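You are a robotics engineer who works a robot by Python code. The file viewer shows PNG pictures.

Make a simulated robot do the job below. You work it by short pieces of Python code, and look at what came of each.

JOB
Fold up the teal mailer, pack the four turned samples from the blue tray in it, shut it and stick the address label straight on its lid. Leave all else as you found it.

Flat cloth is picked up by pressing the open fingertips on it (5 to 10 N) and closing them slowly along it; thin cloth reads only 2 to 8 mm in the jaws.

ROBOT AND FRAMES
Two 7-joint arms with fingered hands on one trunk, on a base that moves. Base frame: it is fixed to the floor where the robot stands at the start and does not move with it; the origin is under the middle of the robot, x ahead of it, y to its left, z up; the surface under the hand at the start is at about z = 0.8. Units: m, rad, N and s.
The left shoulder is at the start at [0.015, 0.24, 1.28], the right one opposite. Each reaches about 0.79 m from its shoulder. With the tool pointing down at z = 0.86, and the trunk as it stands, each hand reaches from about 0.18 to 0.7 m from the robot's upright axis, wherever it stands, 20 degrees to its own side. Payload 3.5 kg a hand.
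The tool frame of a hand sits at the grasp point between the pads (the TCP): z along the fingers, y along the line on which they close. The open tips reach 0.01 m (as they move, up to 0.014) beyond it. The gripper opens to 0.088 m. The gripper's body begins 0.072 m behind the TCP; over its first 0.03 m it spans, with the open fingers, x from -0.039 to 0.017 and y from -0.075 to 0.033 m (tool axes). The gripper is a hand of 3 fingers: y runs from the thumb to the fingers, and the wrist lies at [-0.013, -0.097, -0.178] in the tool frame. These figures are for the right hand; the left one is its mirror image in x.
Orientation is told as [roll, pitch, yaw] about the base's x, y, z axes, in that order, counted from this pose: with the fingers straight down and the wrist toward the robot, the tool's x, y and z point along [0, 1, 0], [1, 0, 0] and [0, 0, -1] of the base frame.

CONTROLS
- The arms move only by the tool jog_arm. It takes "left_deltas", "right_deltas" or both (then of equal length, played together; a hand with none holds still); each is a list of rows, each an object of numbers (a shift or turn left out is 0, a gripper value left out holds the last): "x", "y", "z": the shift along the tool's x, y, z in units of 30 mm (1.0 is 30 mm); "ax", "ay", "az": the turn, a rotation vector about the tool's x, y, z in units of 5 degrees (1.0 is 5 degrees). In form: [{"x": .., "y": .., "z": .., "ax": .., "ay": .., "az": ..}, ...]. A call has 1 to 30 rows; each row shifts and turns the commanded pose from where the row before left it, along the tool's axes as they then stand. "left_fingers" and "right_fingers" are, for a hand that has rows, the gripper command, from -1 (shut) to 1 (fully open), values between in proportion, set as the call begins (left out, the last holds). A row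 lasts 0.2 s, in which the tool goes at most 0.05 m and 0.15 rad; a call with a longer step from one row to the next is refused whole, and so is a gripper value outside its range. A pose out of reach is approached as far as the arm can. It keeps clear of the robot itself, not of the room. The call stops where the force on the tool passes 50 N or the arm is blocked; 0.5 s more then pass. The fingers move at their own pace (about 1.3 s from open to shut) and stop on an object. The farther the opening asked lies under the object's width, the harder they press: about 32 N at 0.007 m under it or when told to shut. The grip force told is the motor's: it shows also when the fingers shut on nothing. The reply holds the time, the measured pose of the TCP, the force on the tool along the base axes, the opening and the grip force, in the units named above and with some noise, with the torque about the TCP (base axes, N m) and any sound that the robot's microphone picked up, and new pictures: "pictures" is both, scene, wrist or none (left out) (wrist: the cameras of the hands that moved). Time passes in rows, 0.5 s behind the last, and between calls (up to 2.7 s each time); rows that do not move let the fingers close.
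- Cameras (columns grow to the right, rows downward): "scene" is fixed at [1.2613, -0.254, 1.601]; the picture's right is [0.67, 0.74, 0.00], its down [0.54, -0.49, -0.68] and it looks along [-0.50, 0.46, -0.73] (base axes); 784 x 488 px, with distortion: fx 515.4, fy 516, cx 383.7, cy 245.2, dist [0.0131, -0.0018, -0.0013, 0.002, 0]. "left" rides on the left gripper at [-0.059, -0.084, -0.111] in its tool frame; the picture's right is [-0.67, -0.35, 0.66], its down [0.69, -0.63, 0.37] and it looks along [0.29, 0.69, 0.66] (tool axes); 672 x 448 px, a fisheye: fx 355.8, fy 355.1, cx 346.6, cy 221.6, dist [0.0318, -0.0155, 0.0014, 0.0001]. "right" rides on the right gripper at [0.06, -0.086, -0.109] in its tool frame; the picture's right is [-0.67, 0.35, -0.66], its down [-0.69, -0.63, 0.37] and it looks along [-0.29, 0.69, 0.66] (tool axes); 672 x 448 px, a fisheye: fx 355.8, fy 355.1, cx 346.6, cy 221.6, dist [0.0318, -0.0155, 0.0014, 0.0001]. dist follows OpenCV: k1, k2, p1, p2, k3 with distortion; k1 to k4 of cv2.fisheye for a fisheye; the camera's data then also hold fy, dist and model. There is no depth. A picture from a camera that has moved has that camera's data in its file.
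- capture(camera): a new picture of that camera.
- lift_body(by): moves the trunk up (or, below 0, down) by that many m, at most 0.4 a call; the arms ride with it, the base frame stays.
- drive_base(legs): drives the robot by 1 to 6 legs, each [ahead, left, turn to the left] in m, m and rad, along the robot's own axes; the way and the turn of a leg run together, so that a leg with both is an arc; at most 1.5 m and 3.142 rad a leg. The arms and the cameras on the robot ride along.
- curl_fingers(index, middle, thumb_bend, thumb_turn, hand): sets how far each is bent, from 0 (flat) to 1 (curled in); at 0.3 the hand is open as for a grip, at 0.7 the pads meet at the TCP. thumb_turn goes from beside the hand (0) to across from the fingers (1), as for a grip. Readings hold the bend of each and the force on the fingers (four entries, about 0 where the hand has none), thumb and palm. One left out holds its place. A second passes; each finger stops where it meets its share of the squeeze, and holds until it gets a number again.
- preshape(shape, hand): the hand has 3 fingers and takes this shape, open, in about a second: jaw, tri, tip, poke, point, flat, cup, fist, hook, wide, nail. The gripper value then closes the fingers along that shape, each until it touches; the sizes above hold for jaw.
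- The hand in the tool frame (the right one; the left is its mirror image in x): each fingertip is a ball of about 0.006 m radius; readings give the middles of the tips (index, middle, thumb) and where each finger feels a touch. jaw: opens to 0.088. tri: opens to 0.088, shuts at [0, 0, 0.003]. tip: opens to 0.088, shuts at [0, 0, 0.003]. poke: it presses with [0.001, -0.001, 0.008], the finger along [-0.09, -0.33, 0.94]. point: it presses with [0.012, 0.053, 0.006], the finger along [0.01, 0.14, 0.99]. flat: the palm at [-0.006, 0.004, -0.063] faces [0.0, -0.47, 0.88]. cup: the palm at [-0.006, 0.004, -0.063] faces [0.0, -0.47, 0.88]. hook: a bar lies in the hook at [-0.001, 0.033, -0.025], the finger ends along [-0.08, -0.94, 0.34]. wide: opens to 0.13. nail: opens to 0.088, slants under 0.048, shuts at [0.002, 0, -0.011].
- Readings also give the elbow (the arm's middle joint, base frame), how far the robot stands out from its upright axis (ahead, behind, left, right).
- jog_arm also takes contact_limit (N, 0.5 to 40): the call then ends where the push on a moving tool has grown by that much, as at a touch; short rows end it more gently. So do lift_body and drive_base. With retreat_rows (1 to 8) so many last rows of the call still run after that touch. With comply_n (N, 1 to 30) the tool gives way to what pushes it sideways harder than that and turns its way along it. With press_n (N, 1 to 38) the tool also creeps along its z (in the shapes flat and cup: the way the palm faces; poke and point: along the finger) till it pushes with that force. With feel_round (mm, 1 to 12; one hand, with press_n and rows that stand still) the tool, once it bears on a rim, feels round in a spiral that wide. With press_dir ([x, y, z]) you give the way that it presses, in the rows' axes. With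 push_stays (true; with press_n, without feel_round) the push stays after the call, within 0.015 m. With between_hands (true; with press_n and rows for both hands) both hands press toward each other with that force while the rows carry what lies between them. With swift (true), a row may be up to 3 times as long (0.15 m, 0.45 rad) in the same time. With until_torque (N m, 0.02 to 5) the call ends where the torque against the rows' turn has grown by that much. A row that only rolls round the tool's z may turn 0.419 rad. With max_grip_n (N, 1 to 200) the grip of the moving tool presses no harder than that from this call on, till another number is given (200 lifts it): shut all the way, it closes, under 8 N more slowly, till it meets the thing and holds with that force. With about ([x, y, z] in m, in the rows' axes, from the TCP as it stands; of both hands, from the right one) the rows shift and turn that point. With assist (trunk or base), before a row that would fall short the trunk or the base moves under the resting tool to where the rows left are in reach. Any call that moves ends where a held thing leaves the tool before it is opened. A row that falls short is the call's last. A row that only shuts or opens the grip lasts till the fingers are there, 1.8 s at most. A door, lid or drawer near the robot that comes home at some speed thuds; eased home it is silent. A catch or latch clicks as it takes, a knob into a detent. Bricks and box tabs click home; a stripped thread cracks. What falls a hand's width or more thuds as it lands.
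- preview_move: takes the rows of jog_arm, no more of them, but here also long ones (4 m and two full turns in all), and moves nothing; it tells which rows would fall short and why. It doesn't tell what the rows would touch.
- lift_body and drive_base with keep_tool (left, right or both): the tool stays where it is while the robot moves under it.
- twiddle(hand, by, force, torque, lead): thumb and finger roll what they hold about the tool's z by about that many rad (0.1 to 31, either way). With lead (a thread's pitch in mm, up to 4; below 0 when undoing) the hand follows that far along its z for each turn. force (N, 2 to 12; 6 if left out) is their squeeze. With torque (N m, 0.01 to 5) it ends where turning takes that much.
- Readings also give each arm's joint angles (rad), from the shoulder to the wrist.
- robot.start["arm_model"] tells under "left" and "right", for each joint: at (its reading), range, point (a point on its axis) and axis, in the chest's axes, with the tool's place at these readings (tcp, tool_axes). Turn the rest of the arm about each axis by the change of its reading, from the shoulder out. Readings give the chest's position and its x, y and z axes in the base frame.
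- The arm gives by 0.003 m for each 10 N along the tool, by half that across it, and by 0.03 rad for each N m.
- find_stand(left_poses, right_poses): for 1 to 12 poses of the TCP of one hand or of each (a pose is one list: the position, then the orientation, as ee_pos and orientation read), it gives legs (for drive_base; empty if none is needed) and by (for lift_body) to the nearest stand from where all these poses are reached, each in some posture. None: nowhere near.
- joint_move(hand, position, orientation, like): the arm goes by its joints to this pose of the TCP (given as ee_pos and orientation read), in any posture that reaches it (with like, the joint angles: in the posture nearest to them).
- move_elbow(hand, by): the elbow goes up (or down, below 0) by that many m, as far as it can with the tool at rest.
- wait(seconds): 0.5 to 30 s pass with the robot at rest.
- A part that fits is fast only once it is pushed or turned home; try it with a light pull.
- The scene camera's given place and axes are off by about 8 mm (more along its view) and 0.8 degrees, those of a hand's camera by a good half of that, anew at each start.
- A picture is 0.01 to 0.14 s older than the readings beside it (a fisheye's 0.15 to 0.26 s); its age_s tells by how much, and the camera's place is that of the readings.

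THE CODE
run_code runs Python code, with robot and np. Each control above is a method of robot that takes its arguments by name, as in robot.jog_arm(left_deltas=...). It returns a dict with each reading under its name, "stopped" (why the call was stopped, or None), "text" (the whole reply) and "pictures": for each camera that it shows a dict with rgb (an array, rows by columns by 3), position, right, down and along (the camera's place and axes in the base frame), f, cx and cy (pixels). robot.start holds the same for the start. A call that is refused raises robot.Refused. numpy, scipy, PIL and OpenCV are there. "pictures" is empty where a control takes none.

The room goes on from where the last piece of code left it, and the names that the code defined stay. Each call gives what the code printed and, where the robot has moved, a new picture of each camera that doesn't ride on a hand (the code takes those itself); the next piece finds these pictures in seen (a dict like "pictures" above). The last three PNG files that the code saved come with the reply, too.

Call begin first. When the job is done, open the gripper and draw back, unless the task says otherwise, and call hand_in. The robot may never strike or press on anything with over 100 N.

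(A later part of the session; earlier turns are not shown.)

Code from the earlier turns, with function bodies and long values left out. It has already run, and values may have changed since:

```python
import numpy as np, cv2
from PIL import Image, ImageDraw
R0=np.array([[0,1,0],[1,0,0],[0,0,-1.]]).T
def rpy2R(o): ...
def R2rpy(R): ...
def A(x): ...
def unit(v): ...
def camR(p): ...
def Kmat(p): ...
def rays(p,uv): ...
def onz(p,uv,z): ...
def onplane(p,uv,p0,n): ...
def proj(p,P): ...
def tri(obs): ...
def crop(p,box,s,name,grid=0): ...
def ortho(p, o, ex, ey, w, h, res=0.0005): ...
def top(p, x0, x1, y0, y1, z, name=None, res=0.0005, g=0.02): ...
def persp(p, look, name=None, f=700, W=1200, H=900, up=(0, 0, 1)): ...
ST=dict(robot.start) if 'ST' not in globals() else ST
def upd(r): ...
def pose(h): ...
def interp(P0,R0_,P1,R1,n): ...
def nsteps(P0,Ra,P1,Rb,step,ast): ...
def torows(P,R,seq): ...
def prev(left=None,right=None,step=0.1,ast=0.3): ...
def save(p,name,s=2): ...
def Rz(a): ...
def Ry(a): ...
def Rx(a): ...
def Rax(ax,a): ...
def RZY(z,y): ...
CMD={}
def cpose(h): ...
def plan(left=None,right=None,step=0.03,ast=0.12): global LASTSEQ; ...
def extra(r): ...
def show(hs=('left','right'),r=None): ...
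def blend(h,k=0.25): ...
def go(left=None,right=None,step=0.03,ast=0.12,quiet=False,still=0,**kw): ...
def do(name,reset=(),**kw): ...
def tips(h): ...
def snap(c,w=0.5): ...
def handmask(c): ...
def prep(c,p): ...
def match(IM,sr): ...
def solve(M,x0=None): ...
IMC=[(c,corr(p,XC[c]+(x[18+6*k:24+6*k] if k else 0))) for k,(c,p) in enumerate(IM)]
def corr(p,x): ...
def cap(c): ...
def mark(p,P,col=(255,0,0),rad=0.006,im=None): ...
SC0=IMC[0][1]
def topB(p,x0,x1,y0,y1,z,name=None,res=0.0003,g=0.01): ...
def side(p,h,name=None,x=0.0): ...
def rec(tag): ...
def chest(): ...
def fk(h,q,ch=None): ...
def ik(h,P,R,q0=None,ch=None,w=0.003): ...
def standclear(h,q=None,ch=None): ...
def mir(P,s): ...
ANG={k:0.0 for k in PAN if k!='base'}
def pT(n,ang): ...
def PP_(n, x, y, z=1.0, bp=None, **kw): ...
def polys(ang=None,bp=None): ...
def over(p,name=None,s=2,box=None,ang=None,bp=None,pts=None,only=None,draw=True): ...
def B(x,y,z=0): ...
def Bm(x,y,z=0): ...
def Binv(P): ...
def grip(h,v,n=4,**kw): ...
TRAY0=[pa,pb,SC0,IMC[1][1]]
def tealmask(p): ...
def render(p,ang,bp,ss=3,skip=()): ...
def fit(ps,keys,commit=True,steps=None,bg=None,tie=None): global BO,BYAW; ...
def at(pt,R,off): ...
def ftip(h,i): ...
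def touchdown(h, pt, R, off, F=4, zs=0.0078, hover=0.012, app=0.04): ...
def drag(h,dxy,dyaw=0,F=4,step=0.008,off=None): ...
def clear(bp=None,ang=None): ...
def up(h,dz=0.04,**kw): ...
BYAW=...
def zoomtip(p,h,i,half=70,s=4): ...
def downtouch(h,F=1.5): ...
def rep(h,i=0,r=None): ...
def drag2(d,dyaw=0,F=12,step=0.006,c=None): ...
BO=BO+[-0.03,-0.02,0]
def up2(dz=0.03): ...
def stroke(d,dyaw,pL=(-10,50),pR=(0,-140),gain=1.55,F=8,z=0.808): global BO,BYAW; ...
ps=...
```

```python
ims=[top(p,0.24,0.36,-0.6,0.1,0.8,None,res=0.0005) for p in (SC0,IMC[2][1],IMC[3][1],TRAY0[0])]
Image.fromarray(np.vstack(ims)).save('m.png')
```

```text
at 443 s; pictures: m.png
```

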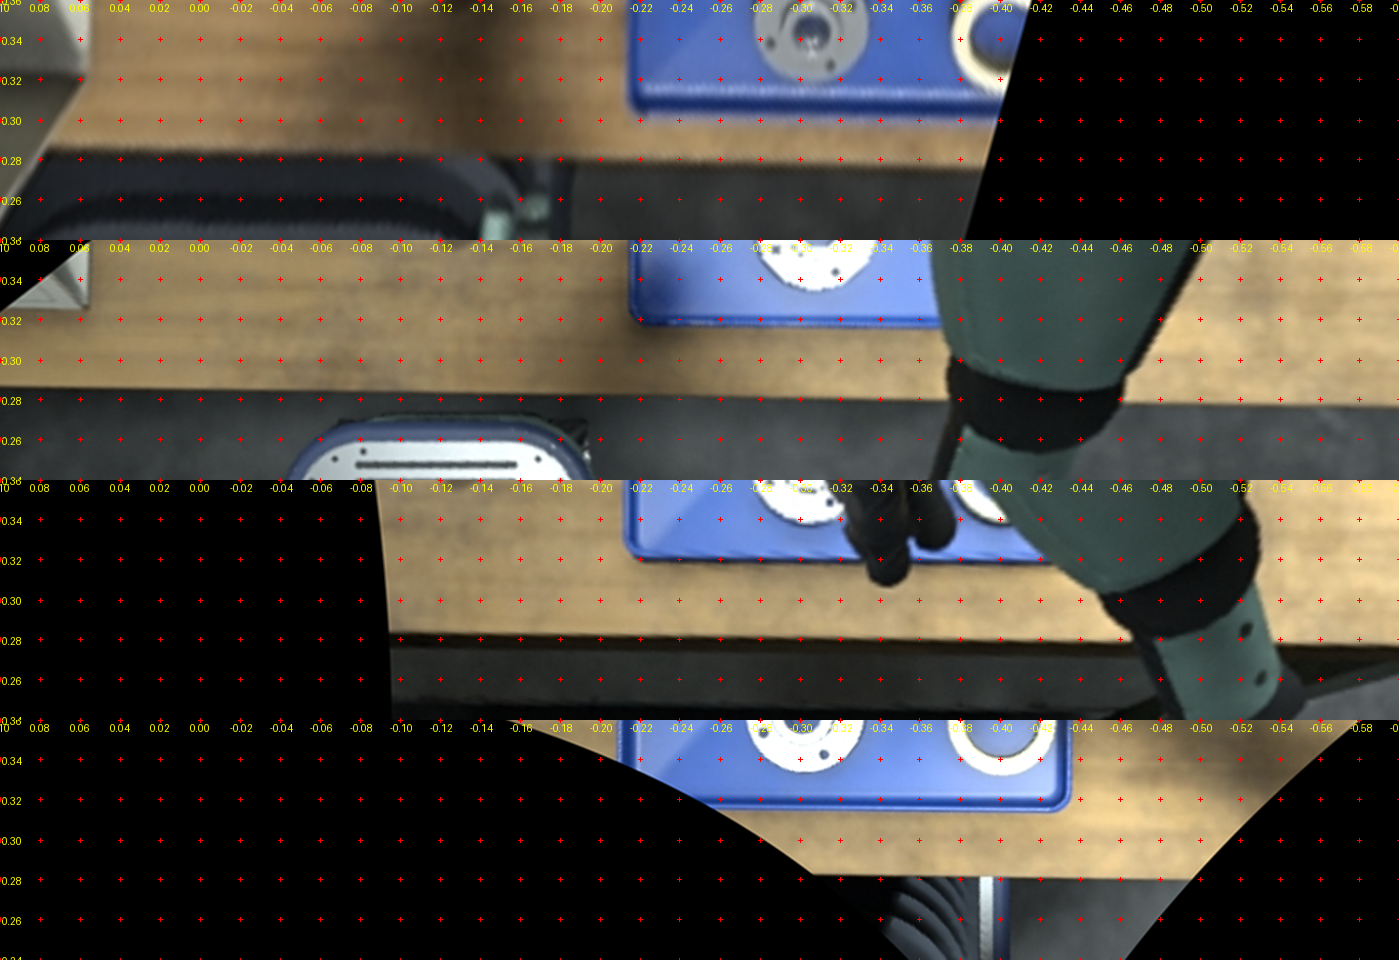

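```python
for z in (0,0.15,0.3): print(z,onz(ps,[[222,130],[118,180],[218,150]],z))
for z in (0.7,0.8,0.9): print(z,onz(ps,[[170,12],[40,45]],z))
crop(ps,(0,0,330,230),4,'s.png',grid=20)
```

```text
0 [[-1.0828  0.6917  0.    ]
 [-1.0609  0.1025  0.    ]
 [-0.9394  0.5834  0.    ]]
0.15 [[-0.8638  0.6036  0.15  ]
 [-0.8439  0.0695  0.15  ]
 [-0.7338  0.5054  0.15  ]]
0.3 [[-0.6448  0.5155  0.3   ]
 [-0.627   0.0364  0.3   ]
 [-0.5282  0.4275  0.3   ]]
0.7 [[-0.9613  0.5651  0.7   ]
 [-1.0285  0.0651  0.7   ]]
0.8 [[-0.7158  0.4749  0.8   ]
 [-0.7757  0.0301  0.8   ]]
0.9 [[-0.4704  0.3848  0.9   ]
 [-0.5228 -0.0048  0.9   ]]
at 443 s; pictures: s.png
```

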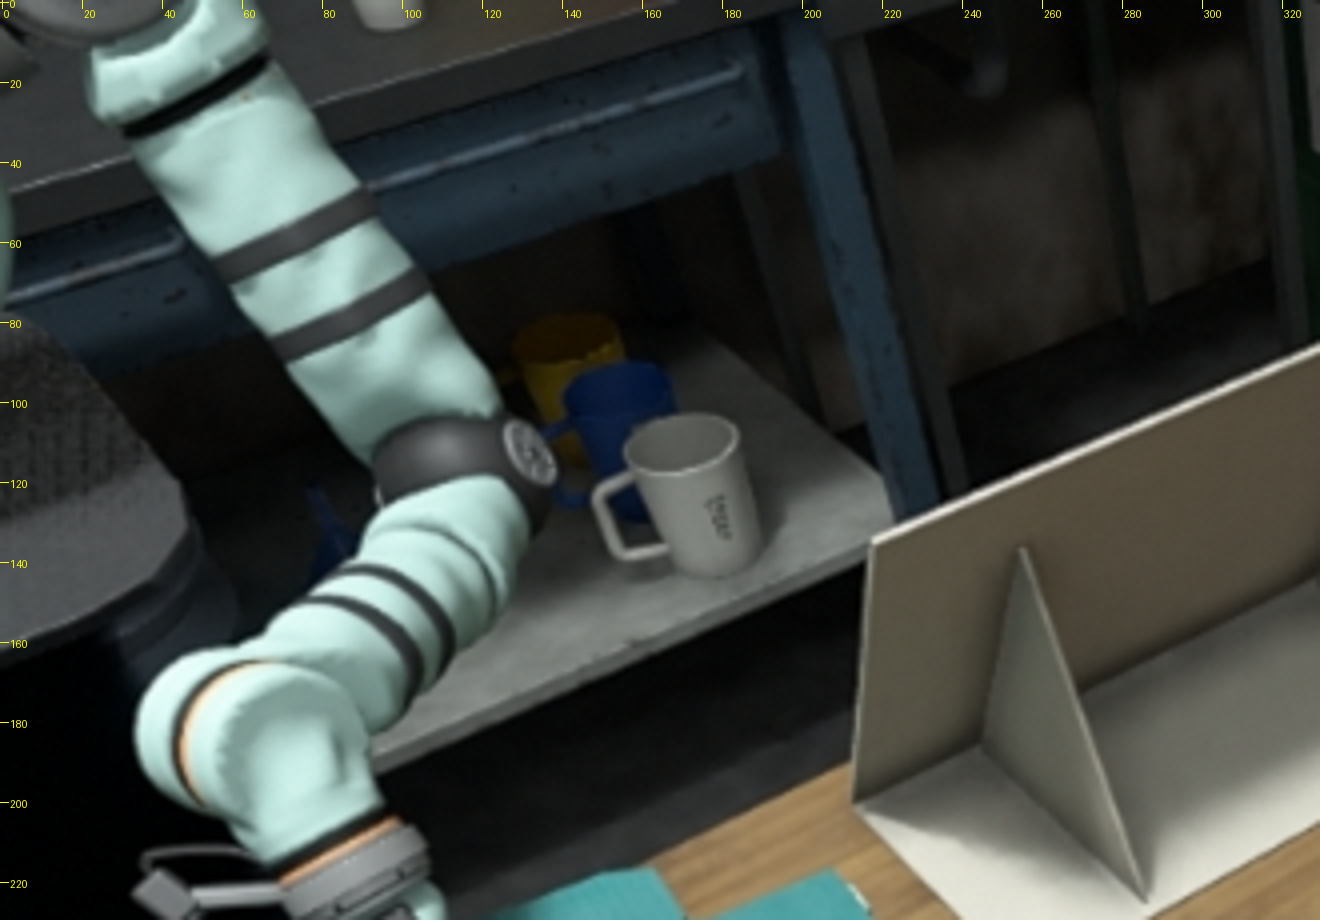

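```python
foot=onz(IMC[3][1],[78/2,805/2],0.0); print(foot)
up2(0.05)
if foot[0]<-0.55:
    do('drive_base',legs=[[-0.105,0.02,0]]); print(ST['robot x, y, heading'],ST['stands out'])
do('preshape',shape='fist',hand='left'); do('preshape',shape='nail',hand='right'); grip('right',0.0,6)
print(ST['left_fingertips'],ST['right_fingertips'],ST['right_opening'])
show()
```

```text
[-0.6759 -0.9614  0.    ]
[-0.162, -0.2878, -0.001] [0.565, 0.259, 0.351, 0.444]
[[-0.0044, -0.0038, -0.0483], [0.0072, -0.0059, -0.0481], [-0.0166, 0.0154, -0.0161]] [[-0.0005, 0.0281, -0.0111], [-0.0077, -0.0031, -0.039], [0.0009, -0.0291, -0.0112]] 0.0441
left p [0.3091, -0.1686, 0.8609] o [ 9.1  0.4 -5.8] F [0.8, -0.1, 0.0] T [-0.02, -0.02, 0.03] op 0.0002 gf 0.1 ff [0.0, 0.1, 0.0, 0.1, 0.0, 0.0] elb [0.0022, 0.0002, 0.9536]
right p [0.295, -0.39, 0.8627] o [-9.3  0.8 13.8] F [0.1, 0.5, 0.5] T [-0.02, 0.01, 0.0] op 0.0441 gf 0.1 ff [0.0, 0.1, 0.1, 0.1, 0.0, 0.0] elb [0.0902, -0.6624, 1.051]
at 450 s; pictures: scene
```

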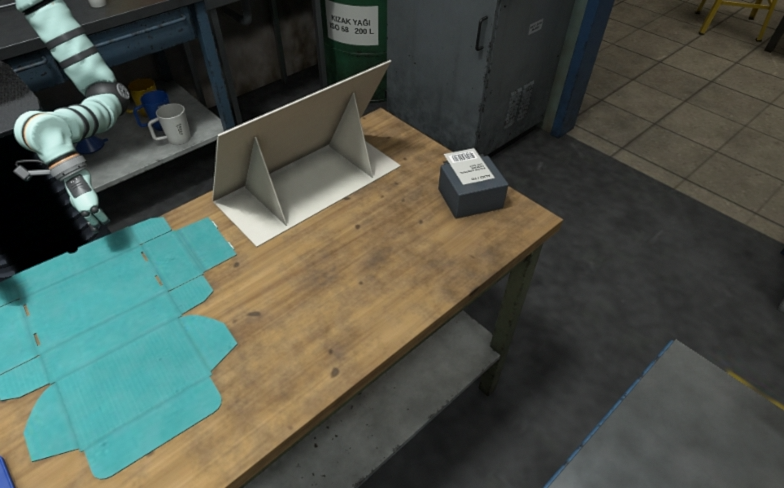

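```python
do('preshape',shape='poke',hand='left'); do('wait',seconds=1.0); offp=ftip('left',0); print(offp)
def hold(h,X,Y,ryaw,F=15,pitch=-12,app=0.05,roll=0):
    off=ftip(h,0); R=Rz(BYAW+ryaw)@Ry(pitch)@Rx(roll)@R0
    r=go(**{h:[at(Bm(X,Y,9)+[0,0,app],R,off),at(Bm(X,Y,16),R,off)]},quiet=True); assert not r['short'] and not r['stopped']
    go(**{h:at(Bm(X,Y,0),R,off)},step=0.003,contact_limit=2.5,quiet=True)
    P,R=cpose(h); r=go(**{h:(P,R)},still=7,press_n=F,press_dir=(R.T@A([0,0,-1.])).tolist(),push_stays=True); rep(h,0,r); return r
ps=cap('scene'); fit(ps,['x','y','yaw'],steps=(2,1,.5))
hold('left',15,60,-60); print(standclear('left'),ST['left_fingertips'][0])
Rs=Rz(BYAW)@Ry(-25)@R0; offt=ftip('right',2)
prev(right=[at(Bm(-185,-65,40),Rs,offt),at(Bm(-175,-65,-12),Rs,offt),at(Bm(-141,-65,-11),Rs,offt)])
```

```text
[-0.0016  0.0008  0.0032]
fit [ 0.4088 -0.2565] -5.2 {} 43129
  >> stopped in row 5 (left hand): the force on the tool changed by as much as was asked; the commanded pose now lies on the row's line, as far along as the tool got
left p [0.4333, -0.1964, 0.8111] o [ -0.2 -12.3 -65. ] F [-0.2, -1.7, 15.1] T [-0.09, 0.06, -0.01] op 0.0002 gf 0.1 ff [15.1, 0.0, 0.1, 0.0, 0.1, 0.0] elb [0.1179, -0.0041, 1.0359]
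  tip [16.1 61.7  9.1] touch rel [ 0.4 -4.9 -6.8] F [-0.  -1.7 15.1] ff [15.1, 0.0, 0.1, 0.0, 0.1, 0.0]
0.069 [-0.0027, -0.0015, 0.0017]
every row is in reach
right fingertips at the last pose, as now bent (base frame): [[0.314, -0.313, 0.813], [0.273, -0.317, 0.825], [0.263, -0.307, 0.789]]
at 460 s; pictures: scene
```

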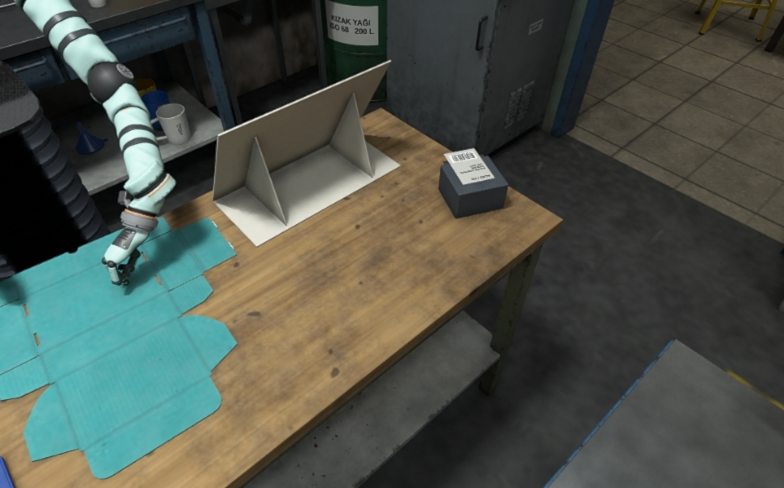

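```python
go(right=[at(Bm(-185,-65,40),Rs,offt),at(Bm(-175,-65,-12),Rs,offt)],quiet=True)
go(right=at(Bm(-141,-65,-11),Rs,offt),step=0.008,quiet=True); rep('right',2)
def fpt(th,r=63): return PP_('F',-77.5-r,-65,-5,F=th)
for th in (0,5,10,15,22,30,45):
    r=go(right=at(fpt(th),Rs,offt),step=0.004,still=4,quiet=True); print(th,end=''); rep('right',2,r)
pr=cap('right'); ps=cap('scene'); ANG['F']=45; fit([ps,pr],['F']); over(pr,'r.png',2,pts=tips('right')); over(ps,'s.png',4,(0,180,260,400)); show('left')
```

```text
tip [-141.6  -65.1  -11. ] touch rel None F [ 0.7  0.2 -0.1] ff [0.1, 0.1, 0.1, 0.0, 0.1, 0.0]
0  tip [-139.3  -66.3   -3.3] touch rel [-1.5 -0.1  5.5] F [-0.7 -0.8 -0.8] ff [0.0, 0.0, 0.0, 0.0, 0.9, 0.0]
5  tip [-141.9  -65.7    1.2] touch rel [0.7 0.6 5.2] F [-0.7 -1.2 -2. ] ff [0.1, 0.1, 0.0, 0.0, 1.5, 0.0]
10  tip [-140.6  -64.2    5.8] touch rel [-0.1  0.1  5.9] F [ 0.5 -1.  -3. ] ff [0.0, 0.0, 0.1, 0.0, 2.5, 0.1]
15  tip [-138.1  -64.5   10.7] touch rel [0.9 0.2 4.7] F [ 0.7 -2.  -3.5] ff [0.0, 0.0, 0.0, 0.0, 3.2, 0.0]
22  tip [-137.7  -64.3   18.5] touch rel [ 2.3 -0.2  5.2] F [ 0.1 -1.6 -4.9] ff [0.0, 0.1, 0.0, 0.0, 4.1, 0.0]
30  tip [-134.7  -66.5   27.5] touch rel [1.5 0.4 4.3] F [ 0.7 -0.6 -5.2] ff [0.0, 0.0, 0.0, 0.0, 4.4, 0.0]
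45  tip [-125.5  -65.5   41.9] touch rel [3.1 0.1 2.8] F [-0.  -0.6 -5.2] ff [0.1, 0.1, 0.0, 0.0, 4.3, 0.0]
fit [ 0.4088 -0.2565] -5.2 {'F': np.float64(49.0)} 84385
left p [0.4332, -0.1937, 0.8106] o [ -0.1 -12.3 -65.1] F [-0.8, 3.0, 16.2] T [-0.08, -0.01, -0.02] op 0.0002 gf 0.0 ff [15.2, 0.0, 0.1, 0.0, 0.1, 0.0] elb [0.1163, -0.0031, 1.0365]
at 475 s; pictures: scene, r.png, s.png
```

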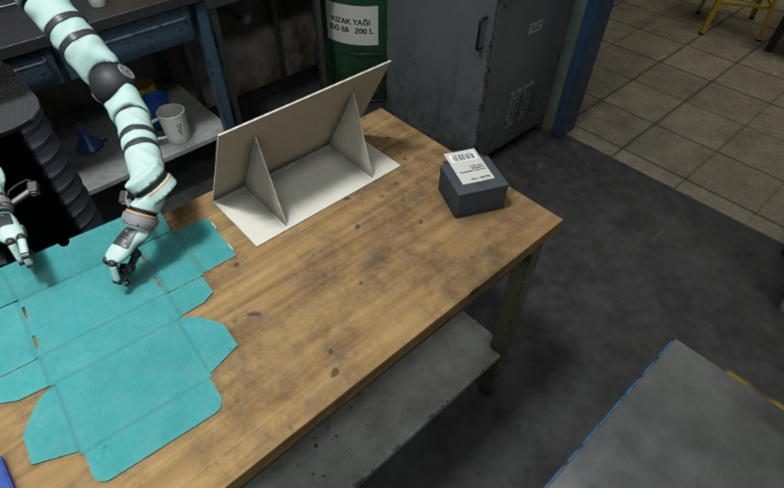

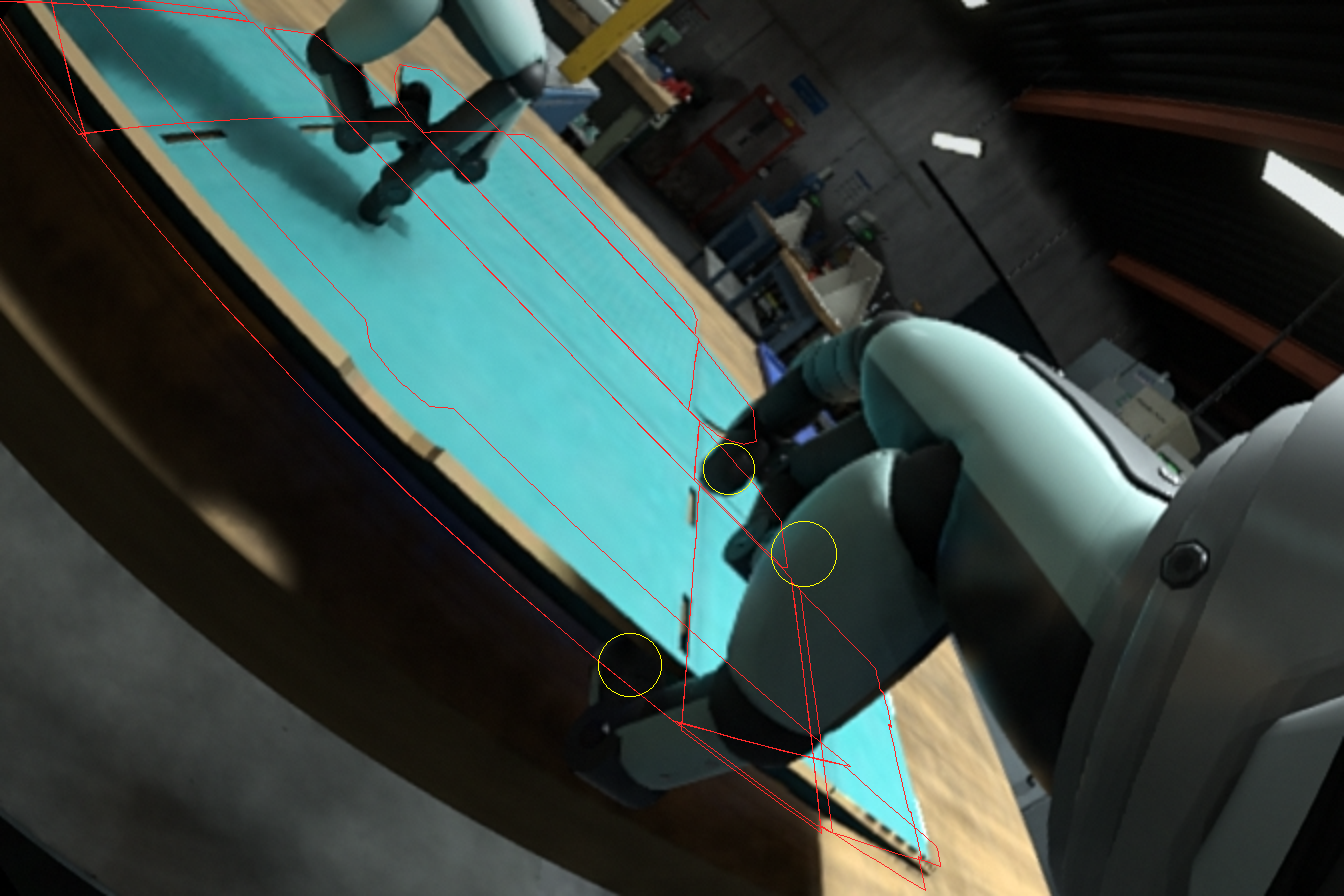

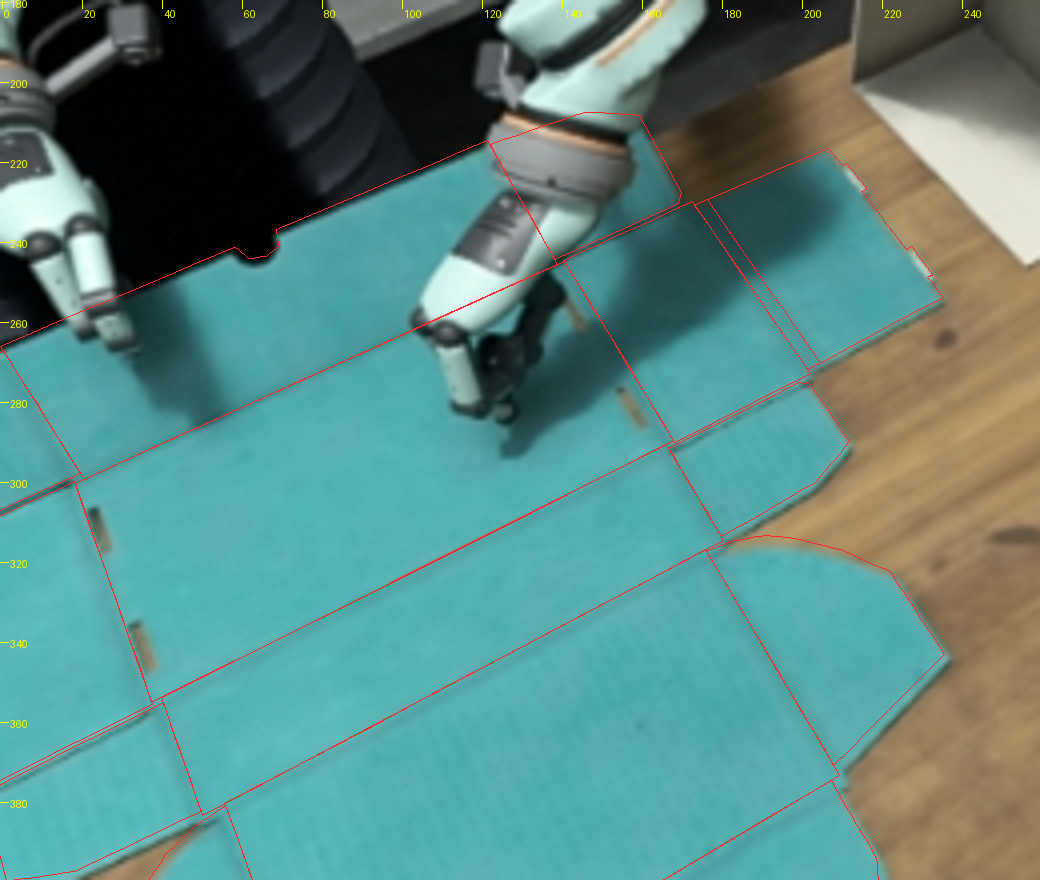

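```python
def repress(h,F):
    P,R=pose(h); CMD[h]=(P,R); r=go(**{h:(P,R)},still=7,press_n=F,press_dir=(R.T@A([0,0,-1.])).tolist(),push_stays=True,quiet=True); rep(h,0,r); print('  ',ST[h+'_fingertips'][0])
repress('left',24)
ps=cap('scene'); fit(ps,['x','y','yaw','F'],steps=(4,2,1,.5))
for th in (60,75,90):
    r=go(right=at(fpt(th,61),Rs,offt),step=0.005,still=3,quiet=True); print(th,end=''); rep('right',2,r)
pr=cap('right'); ps=cap('scene'); ANG['F']=85; fit([ps],['x','y','yaw','F'],steps=(4,2,1,.5)); over(pr,'r.png',2,pts=tips('right')); over(ps,'s.png',4,(0,180,260,400)); show('left')
```

```text
tip [18.8 61.4  7.9] touch rel [ 0.  -5.2 -4.8] F [-3.1  5.6 23.7] ff [24.7, 0.0, 0.0, 0.0, 0.0, 0.0]
   [-0.0003, 0.0029, 0.0034]
fit [ 0.4148 -0.2585] -5.2 {'F': np.float64(52.0)} 43290
60  tip [-116.   -65.3   54.9] touch rel [4.3 0.5 1.2] F [-4.8 -1.6 -0.5] ff [0.1, 0.0, 0.0, 0.0, 4.2, 0.0]
75  tip [-100.8  -64.4   59.8] touch rel [4.4 0.5 2.5] F [-4.1 -1.2  0.5] ff [0.0, 0.1, 0.0, 0.0, 3.3, 0.1]
90  tip [-85.6 -65.3  63.2] touch rel [ 5.2 -2.4 -3.4] F [-3.4  0.4 -2. ] ff [0.0, 0.0, 0.0, 0.0, 4.0, 0.1]
fit [ 0.4158 -0.261 ] -4.0 {'F': np.float64(88.0)} 42375
left p [0.431, -0.1925, 0.8095] o [ -0.1 -12.4 -65. ] F [-0.2, 3.7, 23.3] T [-0.18, 0.0, 0.04] op 0.0002 gf 0.1 ff [23.5, 0.0, 0.0, 0.1, 0.0, 0.0] elb [0.1171, -0.0056, 1.0362]
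at 482 s; pictures: scene, r.png, s.png
```

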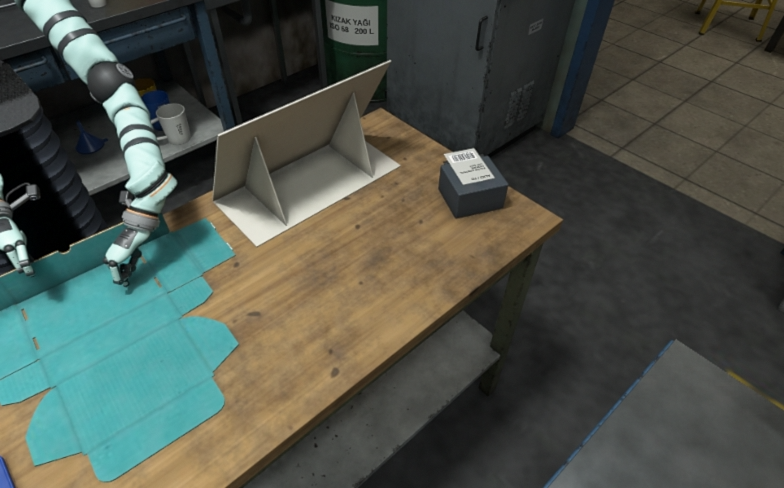

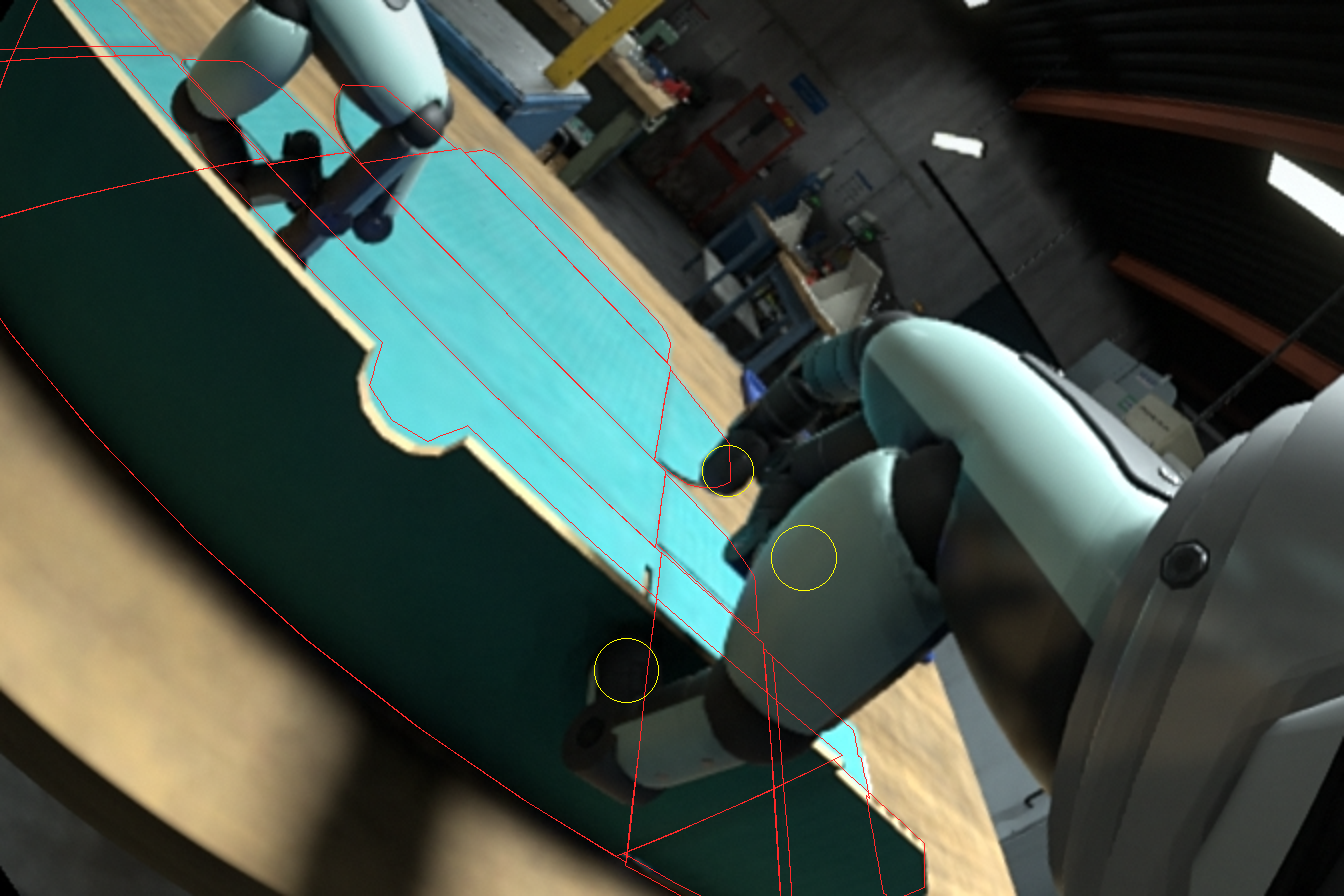

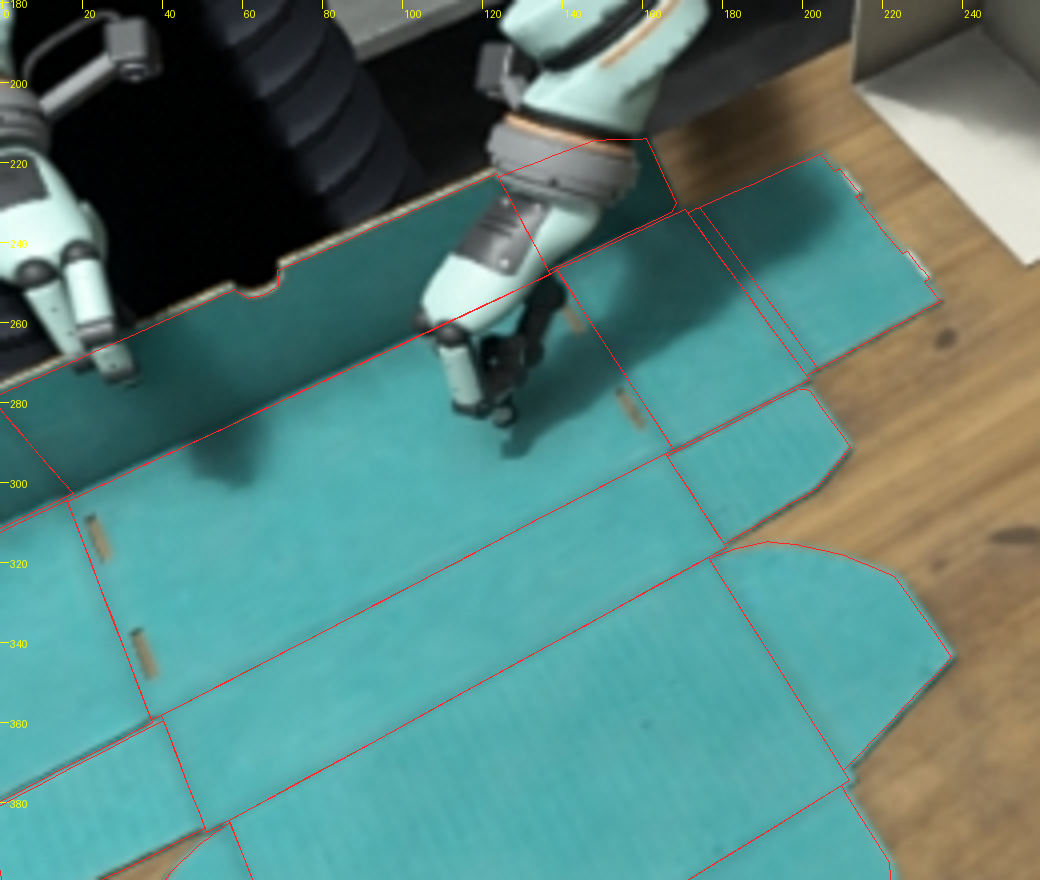

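```python
for th in (80,70,60,50,40):
    r=go(right=at(fpt(th,61),Rs,offt),step=0.005,still=3,quiet=True); print(th,end=''); rep('right',2,r)
    if ST['right_finger forces'][4]<0.25: break
do('wait',seconds=2)
pr=cap('right'); ps=cap('scene'); ANG['F']=65; fit([ps],['F'],steps=(4,2,1,.5)); over(pr,'r.png',2,pts=tips('right')); over(ps,'s.png',4,(0,180,260,400))
```

```text
80  tip [-95.4 -64.   63.1] touch rel [ 4.7 -0.6  0.7] F [-1.8  0.6 -1.2] ff [0.0, 0.1, 0.0, 0.1, 2.1, 0.1]
70  tip [-106.   -64.8   57.1] touch rel [5.6 0.2 0.6] F [-0.4  0.5 -0.1] ff [0.0, 0.0, 0.1, 0.0, 1.5, 0.1]
60  tip [-113.8  -66.6   50.8] touch rel [ 4.5 -0.   4.4] F [-0.4  0.5 -0.7] ff [0.0, 0.0, 0.0, 0.0, 1.2, 0.1]
50  tip [-121.2  -65.9   43.2] touch rel None F [-0.1  0.5  0.1] ff [0.0, 0.0, 0.0, 0.0, 0.0, 0.0]
fit [ 0.4158 -0.261 ] -4.0 {'F': np.float64(51.0)} 43337
at 490 s; pictures: scene, r.png, s.png
```

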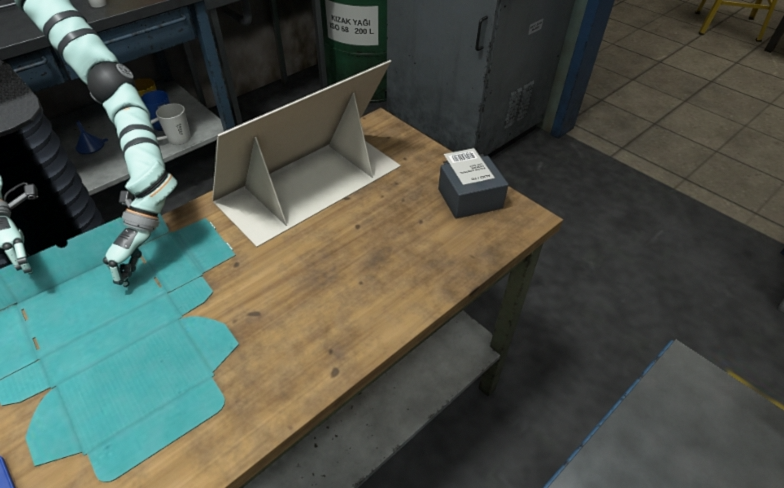

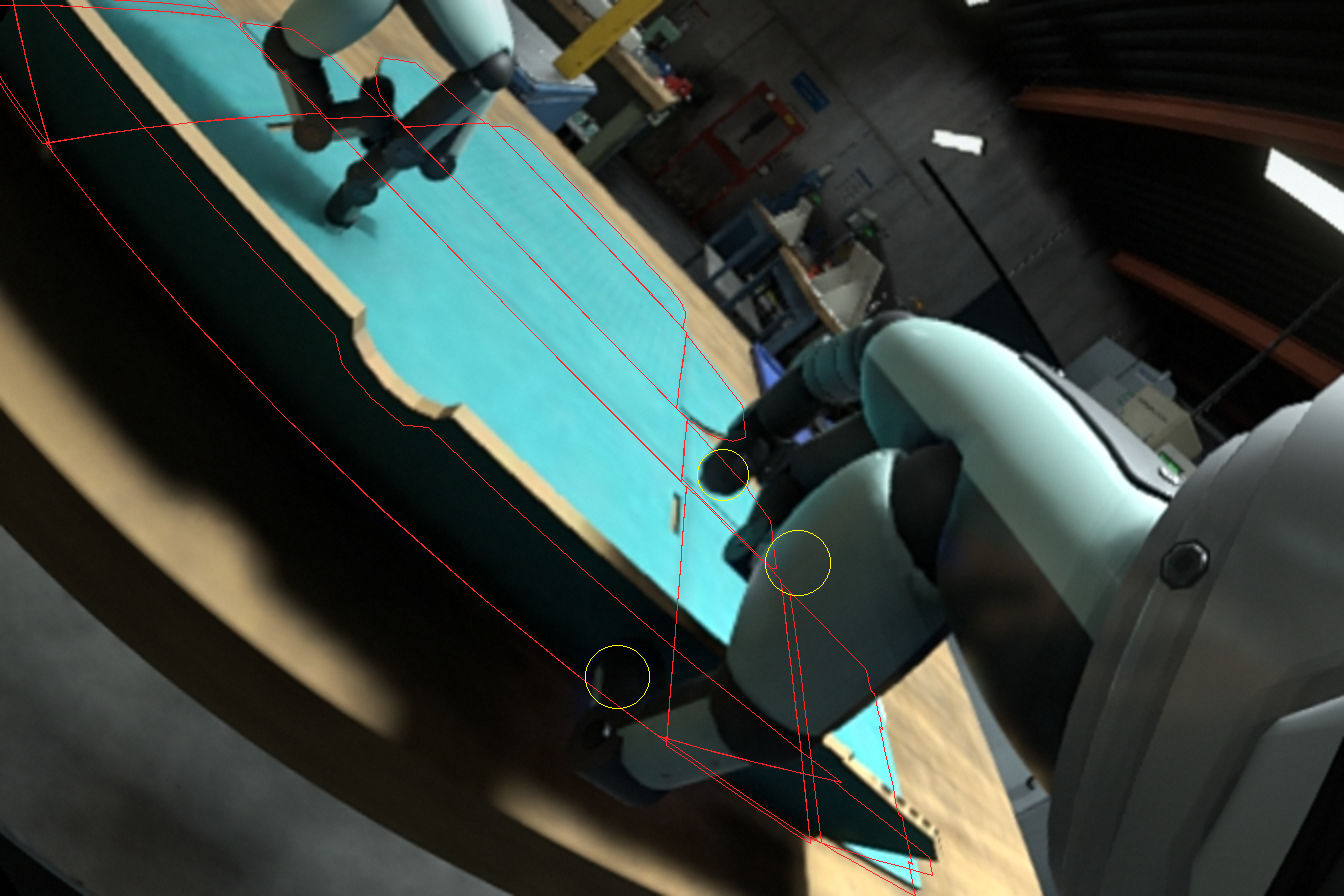

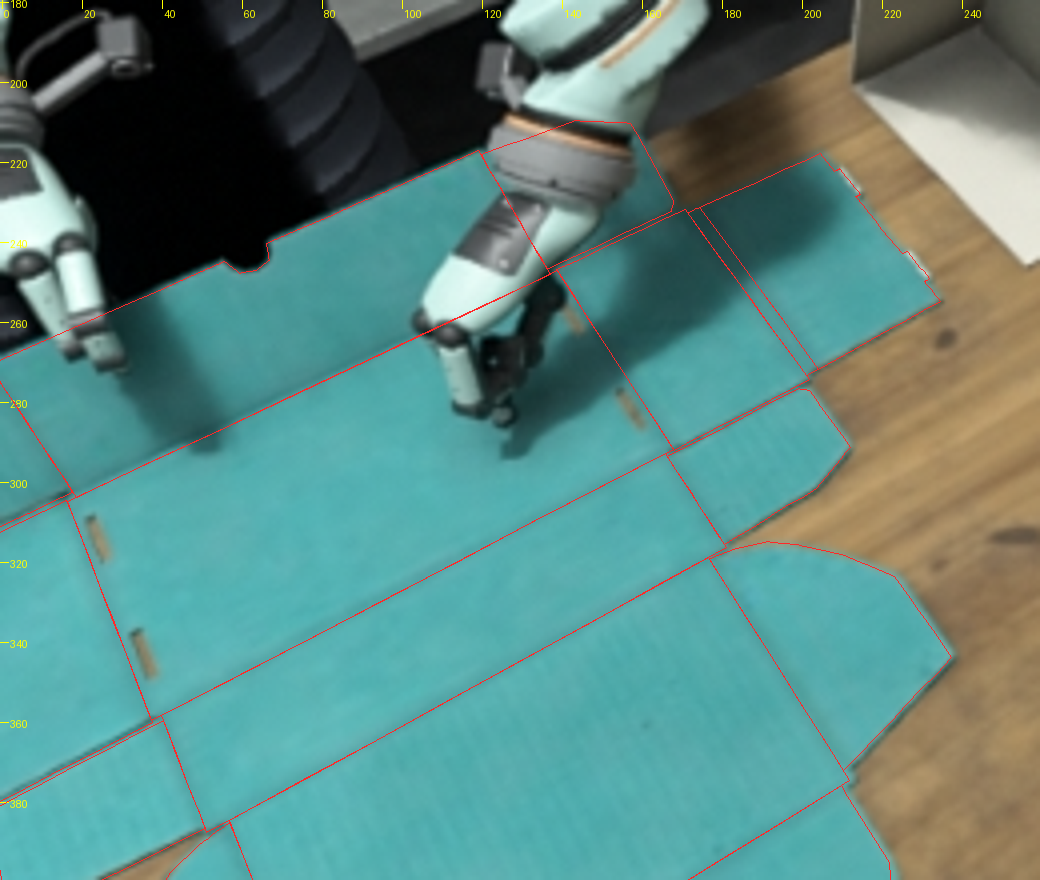

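```python
Rs2=Rz(BYAW)@Ry(-12)@R0
def arcF(ths,R,r=60,**kw):
    return go(right=[at(fpt(t,r),R,offt) for t in ths],step=0.006,quiet=True,**kw)
r=arcF([60,70,80,90,100],Rs,still=2); rep('right',2,r)
r=arcF([110,118],Rs2,still=2); rep('right',2,r)
r=arcF([126],Rs2,still=2); rep('right',2,r); show('left')
pr=cap('right'); ps=cap('scene'); ANG['F']=124; fit([ps],['x','y','yaw'],steps=(2,1,.5)); over(pr,'r0.png',2,pts=tips('right'))
for k in range(2):
    r=do('wait',seconds=3); rep('right',2,r)
for th in (115,105,98,92,86,80,72):
    r=arcF([th],Rs2,still=2); print(th,end=''); rep('right',2,r)
    if ST['right_finger forces'][4]<0.25: break
do('wait',seconds=2); ANG['F']=88
pr=cap('right'); ps=cap('scene'); over(pr,'r.png',2,pts=tips('right')); over(ps,'s.png',4,(0,180,260,400))
```

```text
tip [-73.  -66.3  60.5] touch rel [ 5.6 -2.9 -4. ] F [-3.5 -1.6 -1. ] ff [0.0, 0.0, 0.0, 0.0, 3.9, 0.1]
  tip [-55.6 -66.5  59.3] touch rel [ 4.5 -1.5 -7.8] F [-3.   0.9  2.8] ff [0.1, 0.0, 0.1, 0.0, 4.2, 0.0]
  tip [-48.1 -65.5  54. ] touch rel [ 4.2 -3.6 -6.2] F [-4.3  0.2  1.2] ff [0.0, 0.0, 0.0, 0.1, 3.9, 0.1]
left p [0.4322, -0.1937, 0.8099] o [  0.  -12.6 -64.9] F [0.1, 2.2, 22.5] T [-0.2, -0.04, 0.04] op 0.0002 gf 0.0 ff [22.9, 0.1, 0.0, 0.1, 0.0, 0.0] elb [0.1176, -0.0061, 1.0377]
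fit [ 0.4168 -0.262 ] -3.4 {} 38974
  tip [-49.4 -65.3  53.9] touch rel [ 5.6 -2.3 -5.7] F [-1.8  1.6  2. ] ff [0.1, 0.1, 0.0, 0.0, 2.9, 0.0]
  tip [-49.7 -64.9  54.8] touch rel [ 4.5 -3.7 -6.4] F [-2.1  1.   1.4] ff [0.1, 0.0, 0.0, 0.1, 2.5, 0.0]
115  tip [-59.7 -65.4  59.4] touch rel [ 4.9 -4.1 -6.9] F [-1.4 -0.1  0.9] ff [0.1, 0.1, 0.0, 0.0, 1.6, 0.1]
105  tip [-67.6 -65.9  59.9] touch rel [ 4.7 -2.6 -4.6] F [-0.6  0.8 -0.1] ff [0.1, 0.1, 0.0, 0.0, 0.7, 0.1]
98  tip [-76.  -66.   60.6] touch rel None F [-0.9 -0.3  0.3] ff [0.0, 0.0, 0.1, 0.0, 0.1, 0.1]
at 507 s; pictures: scene, r0.png, r.png, s.png
```

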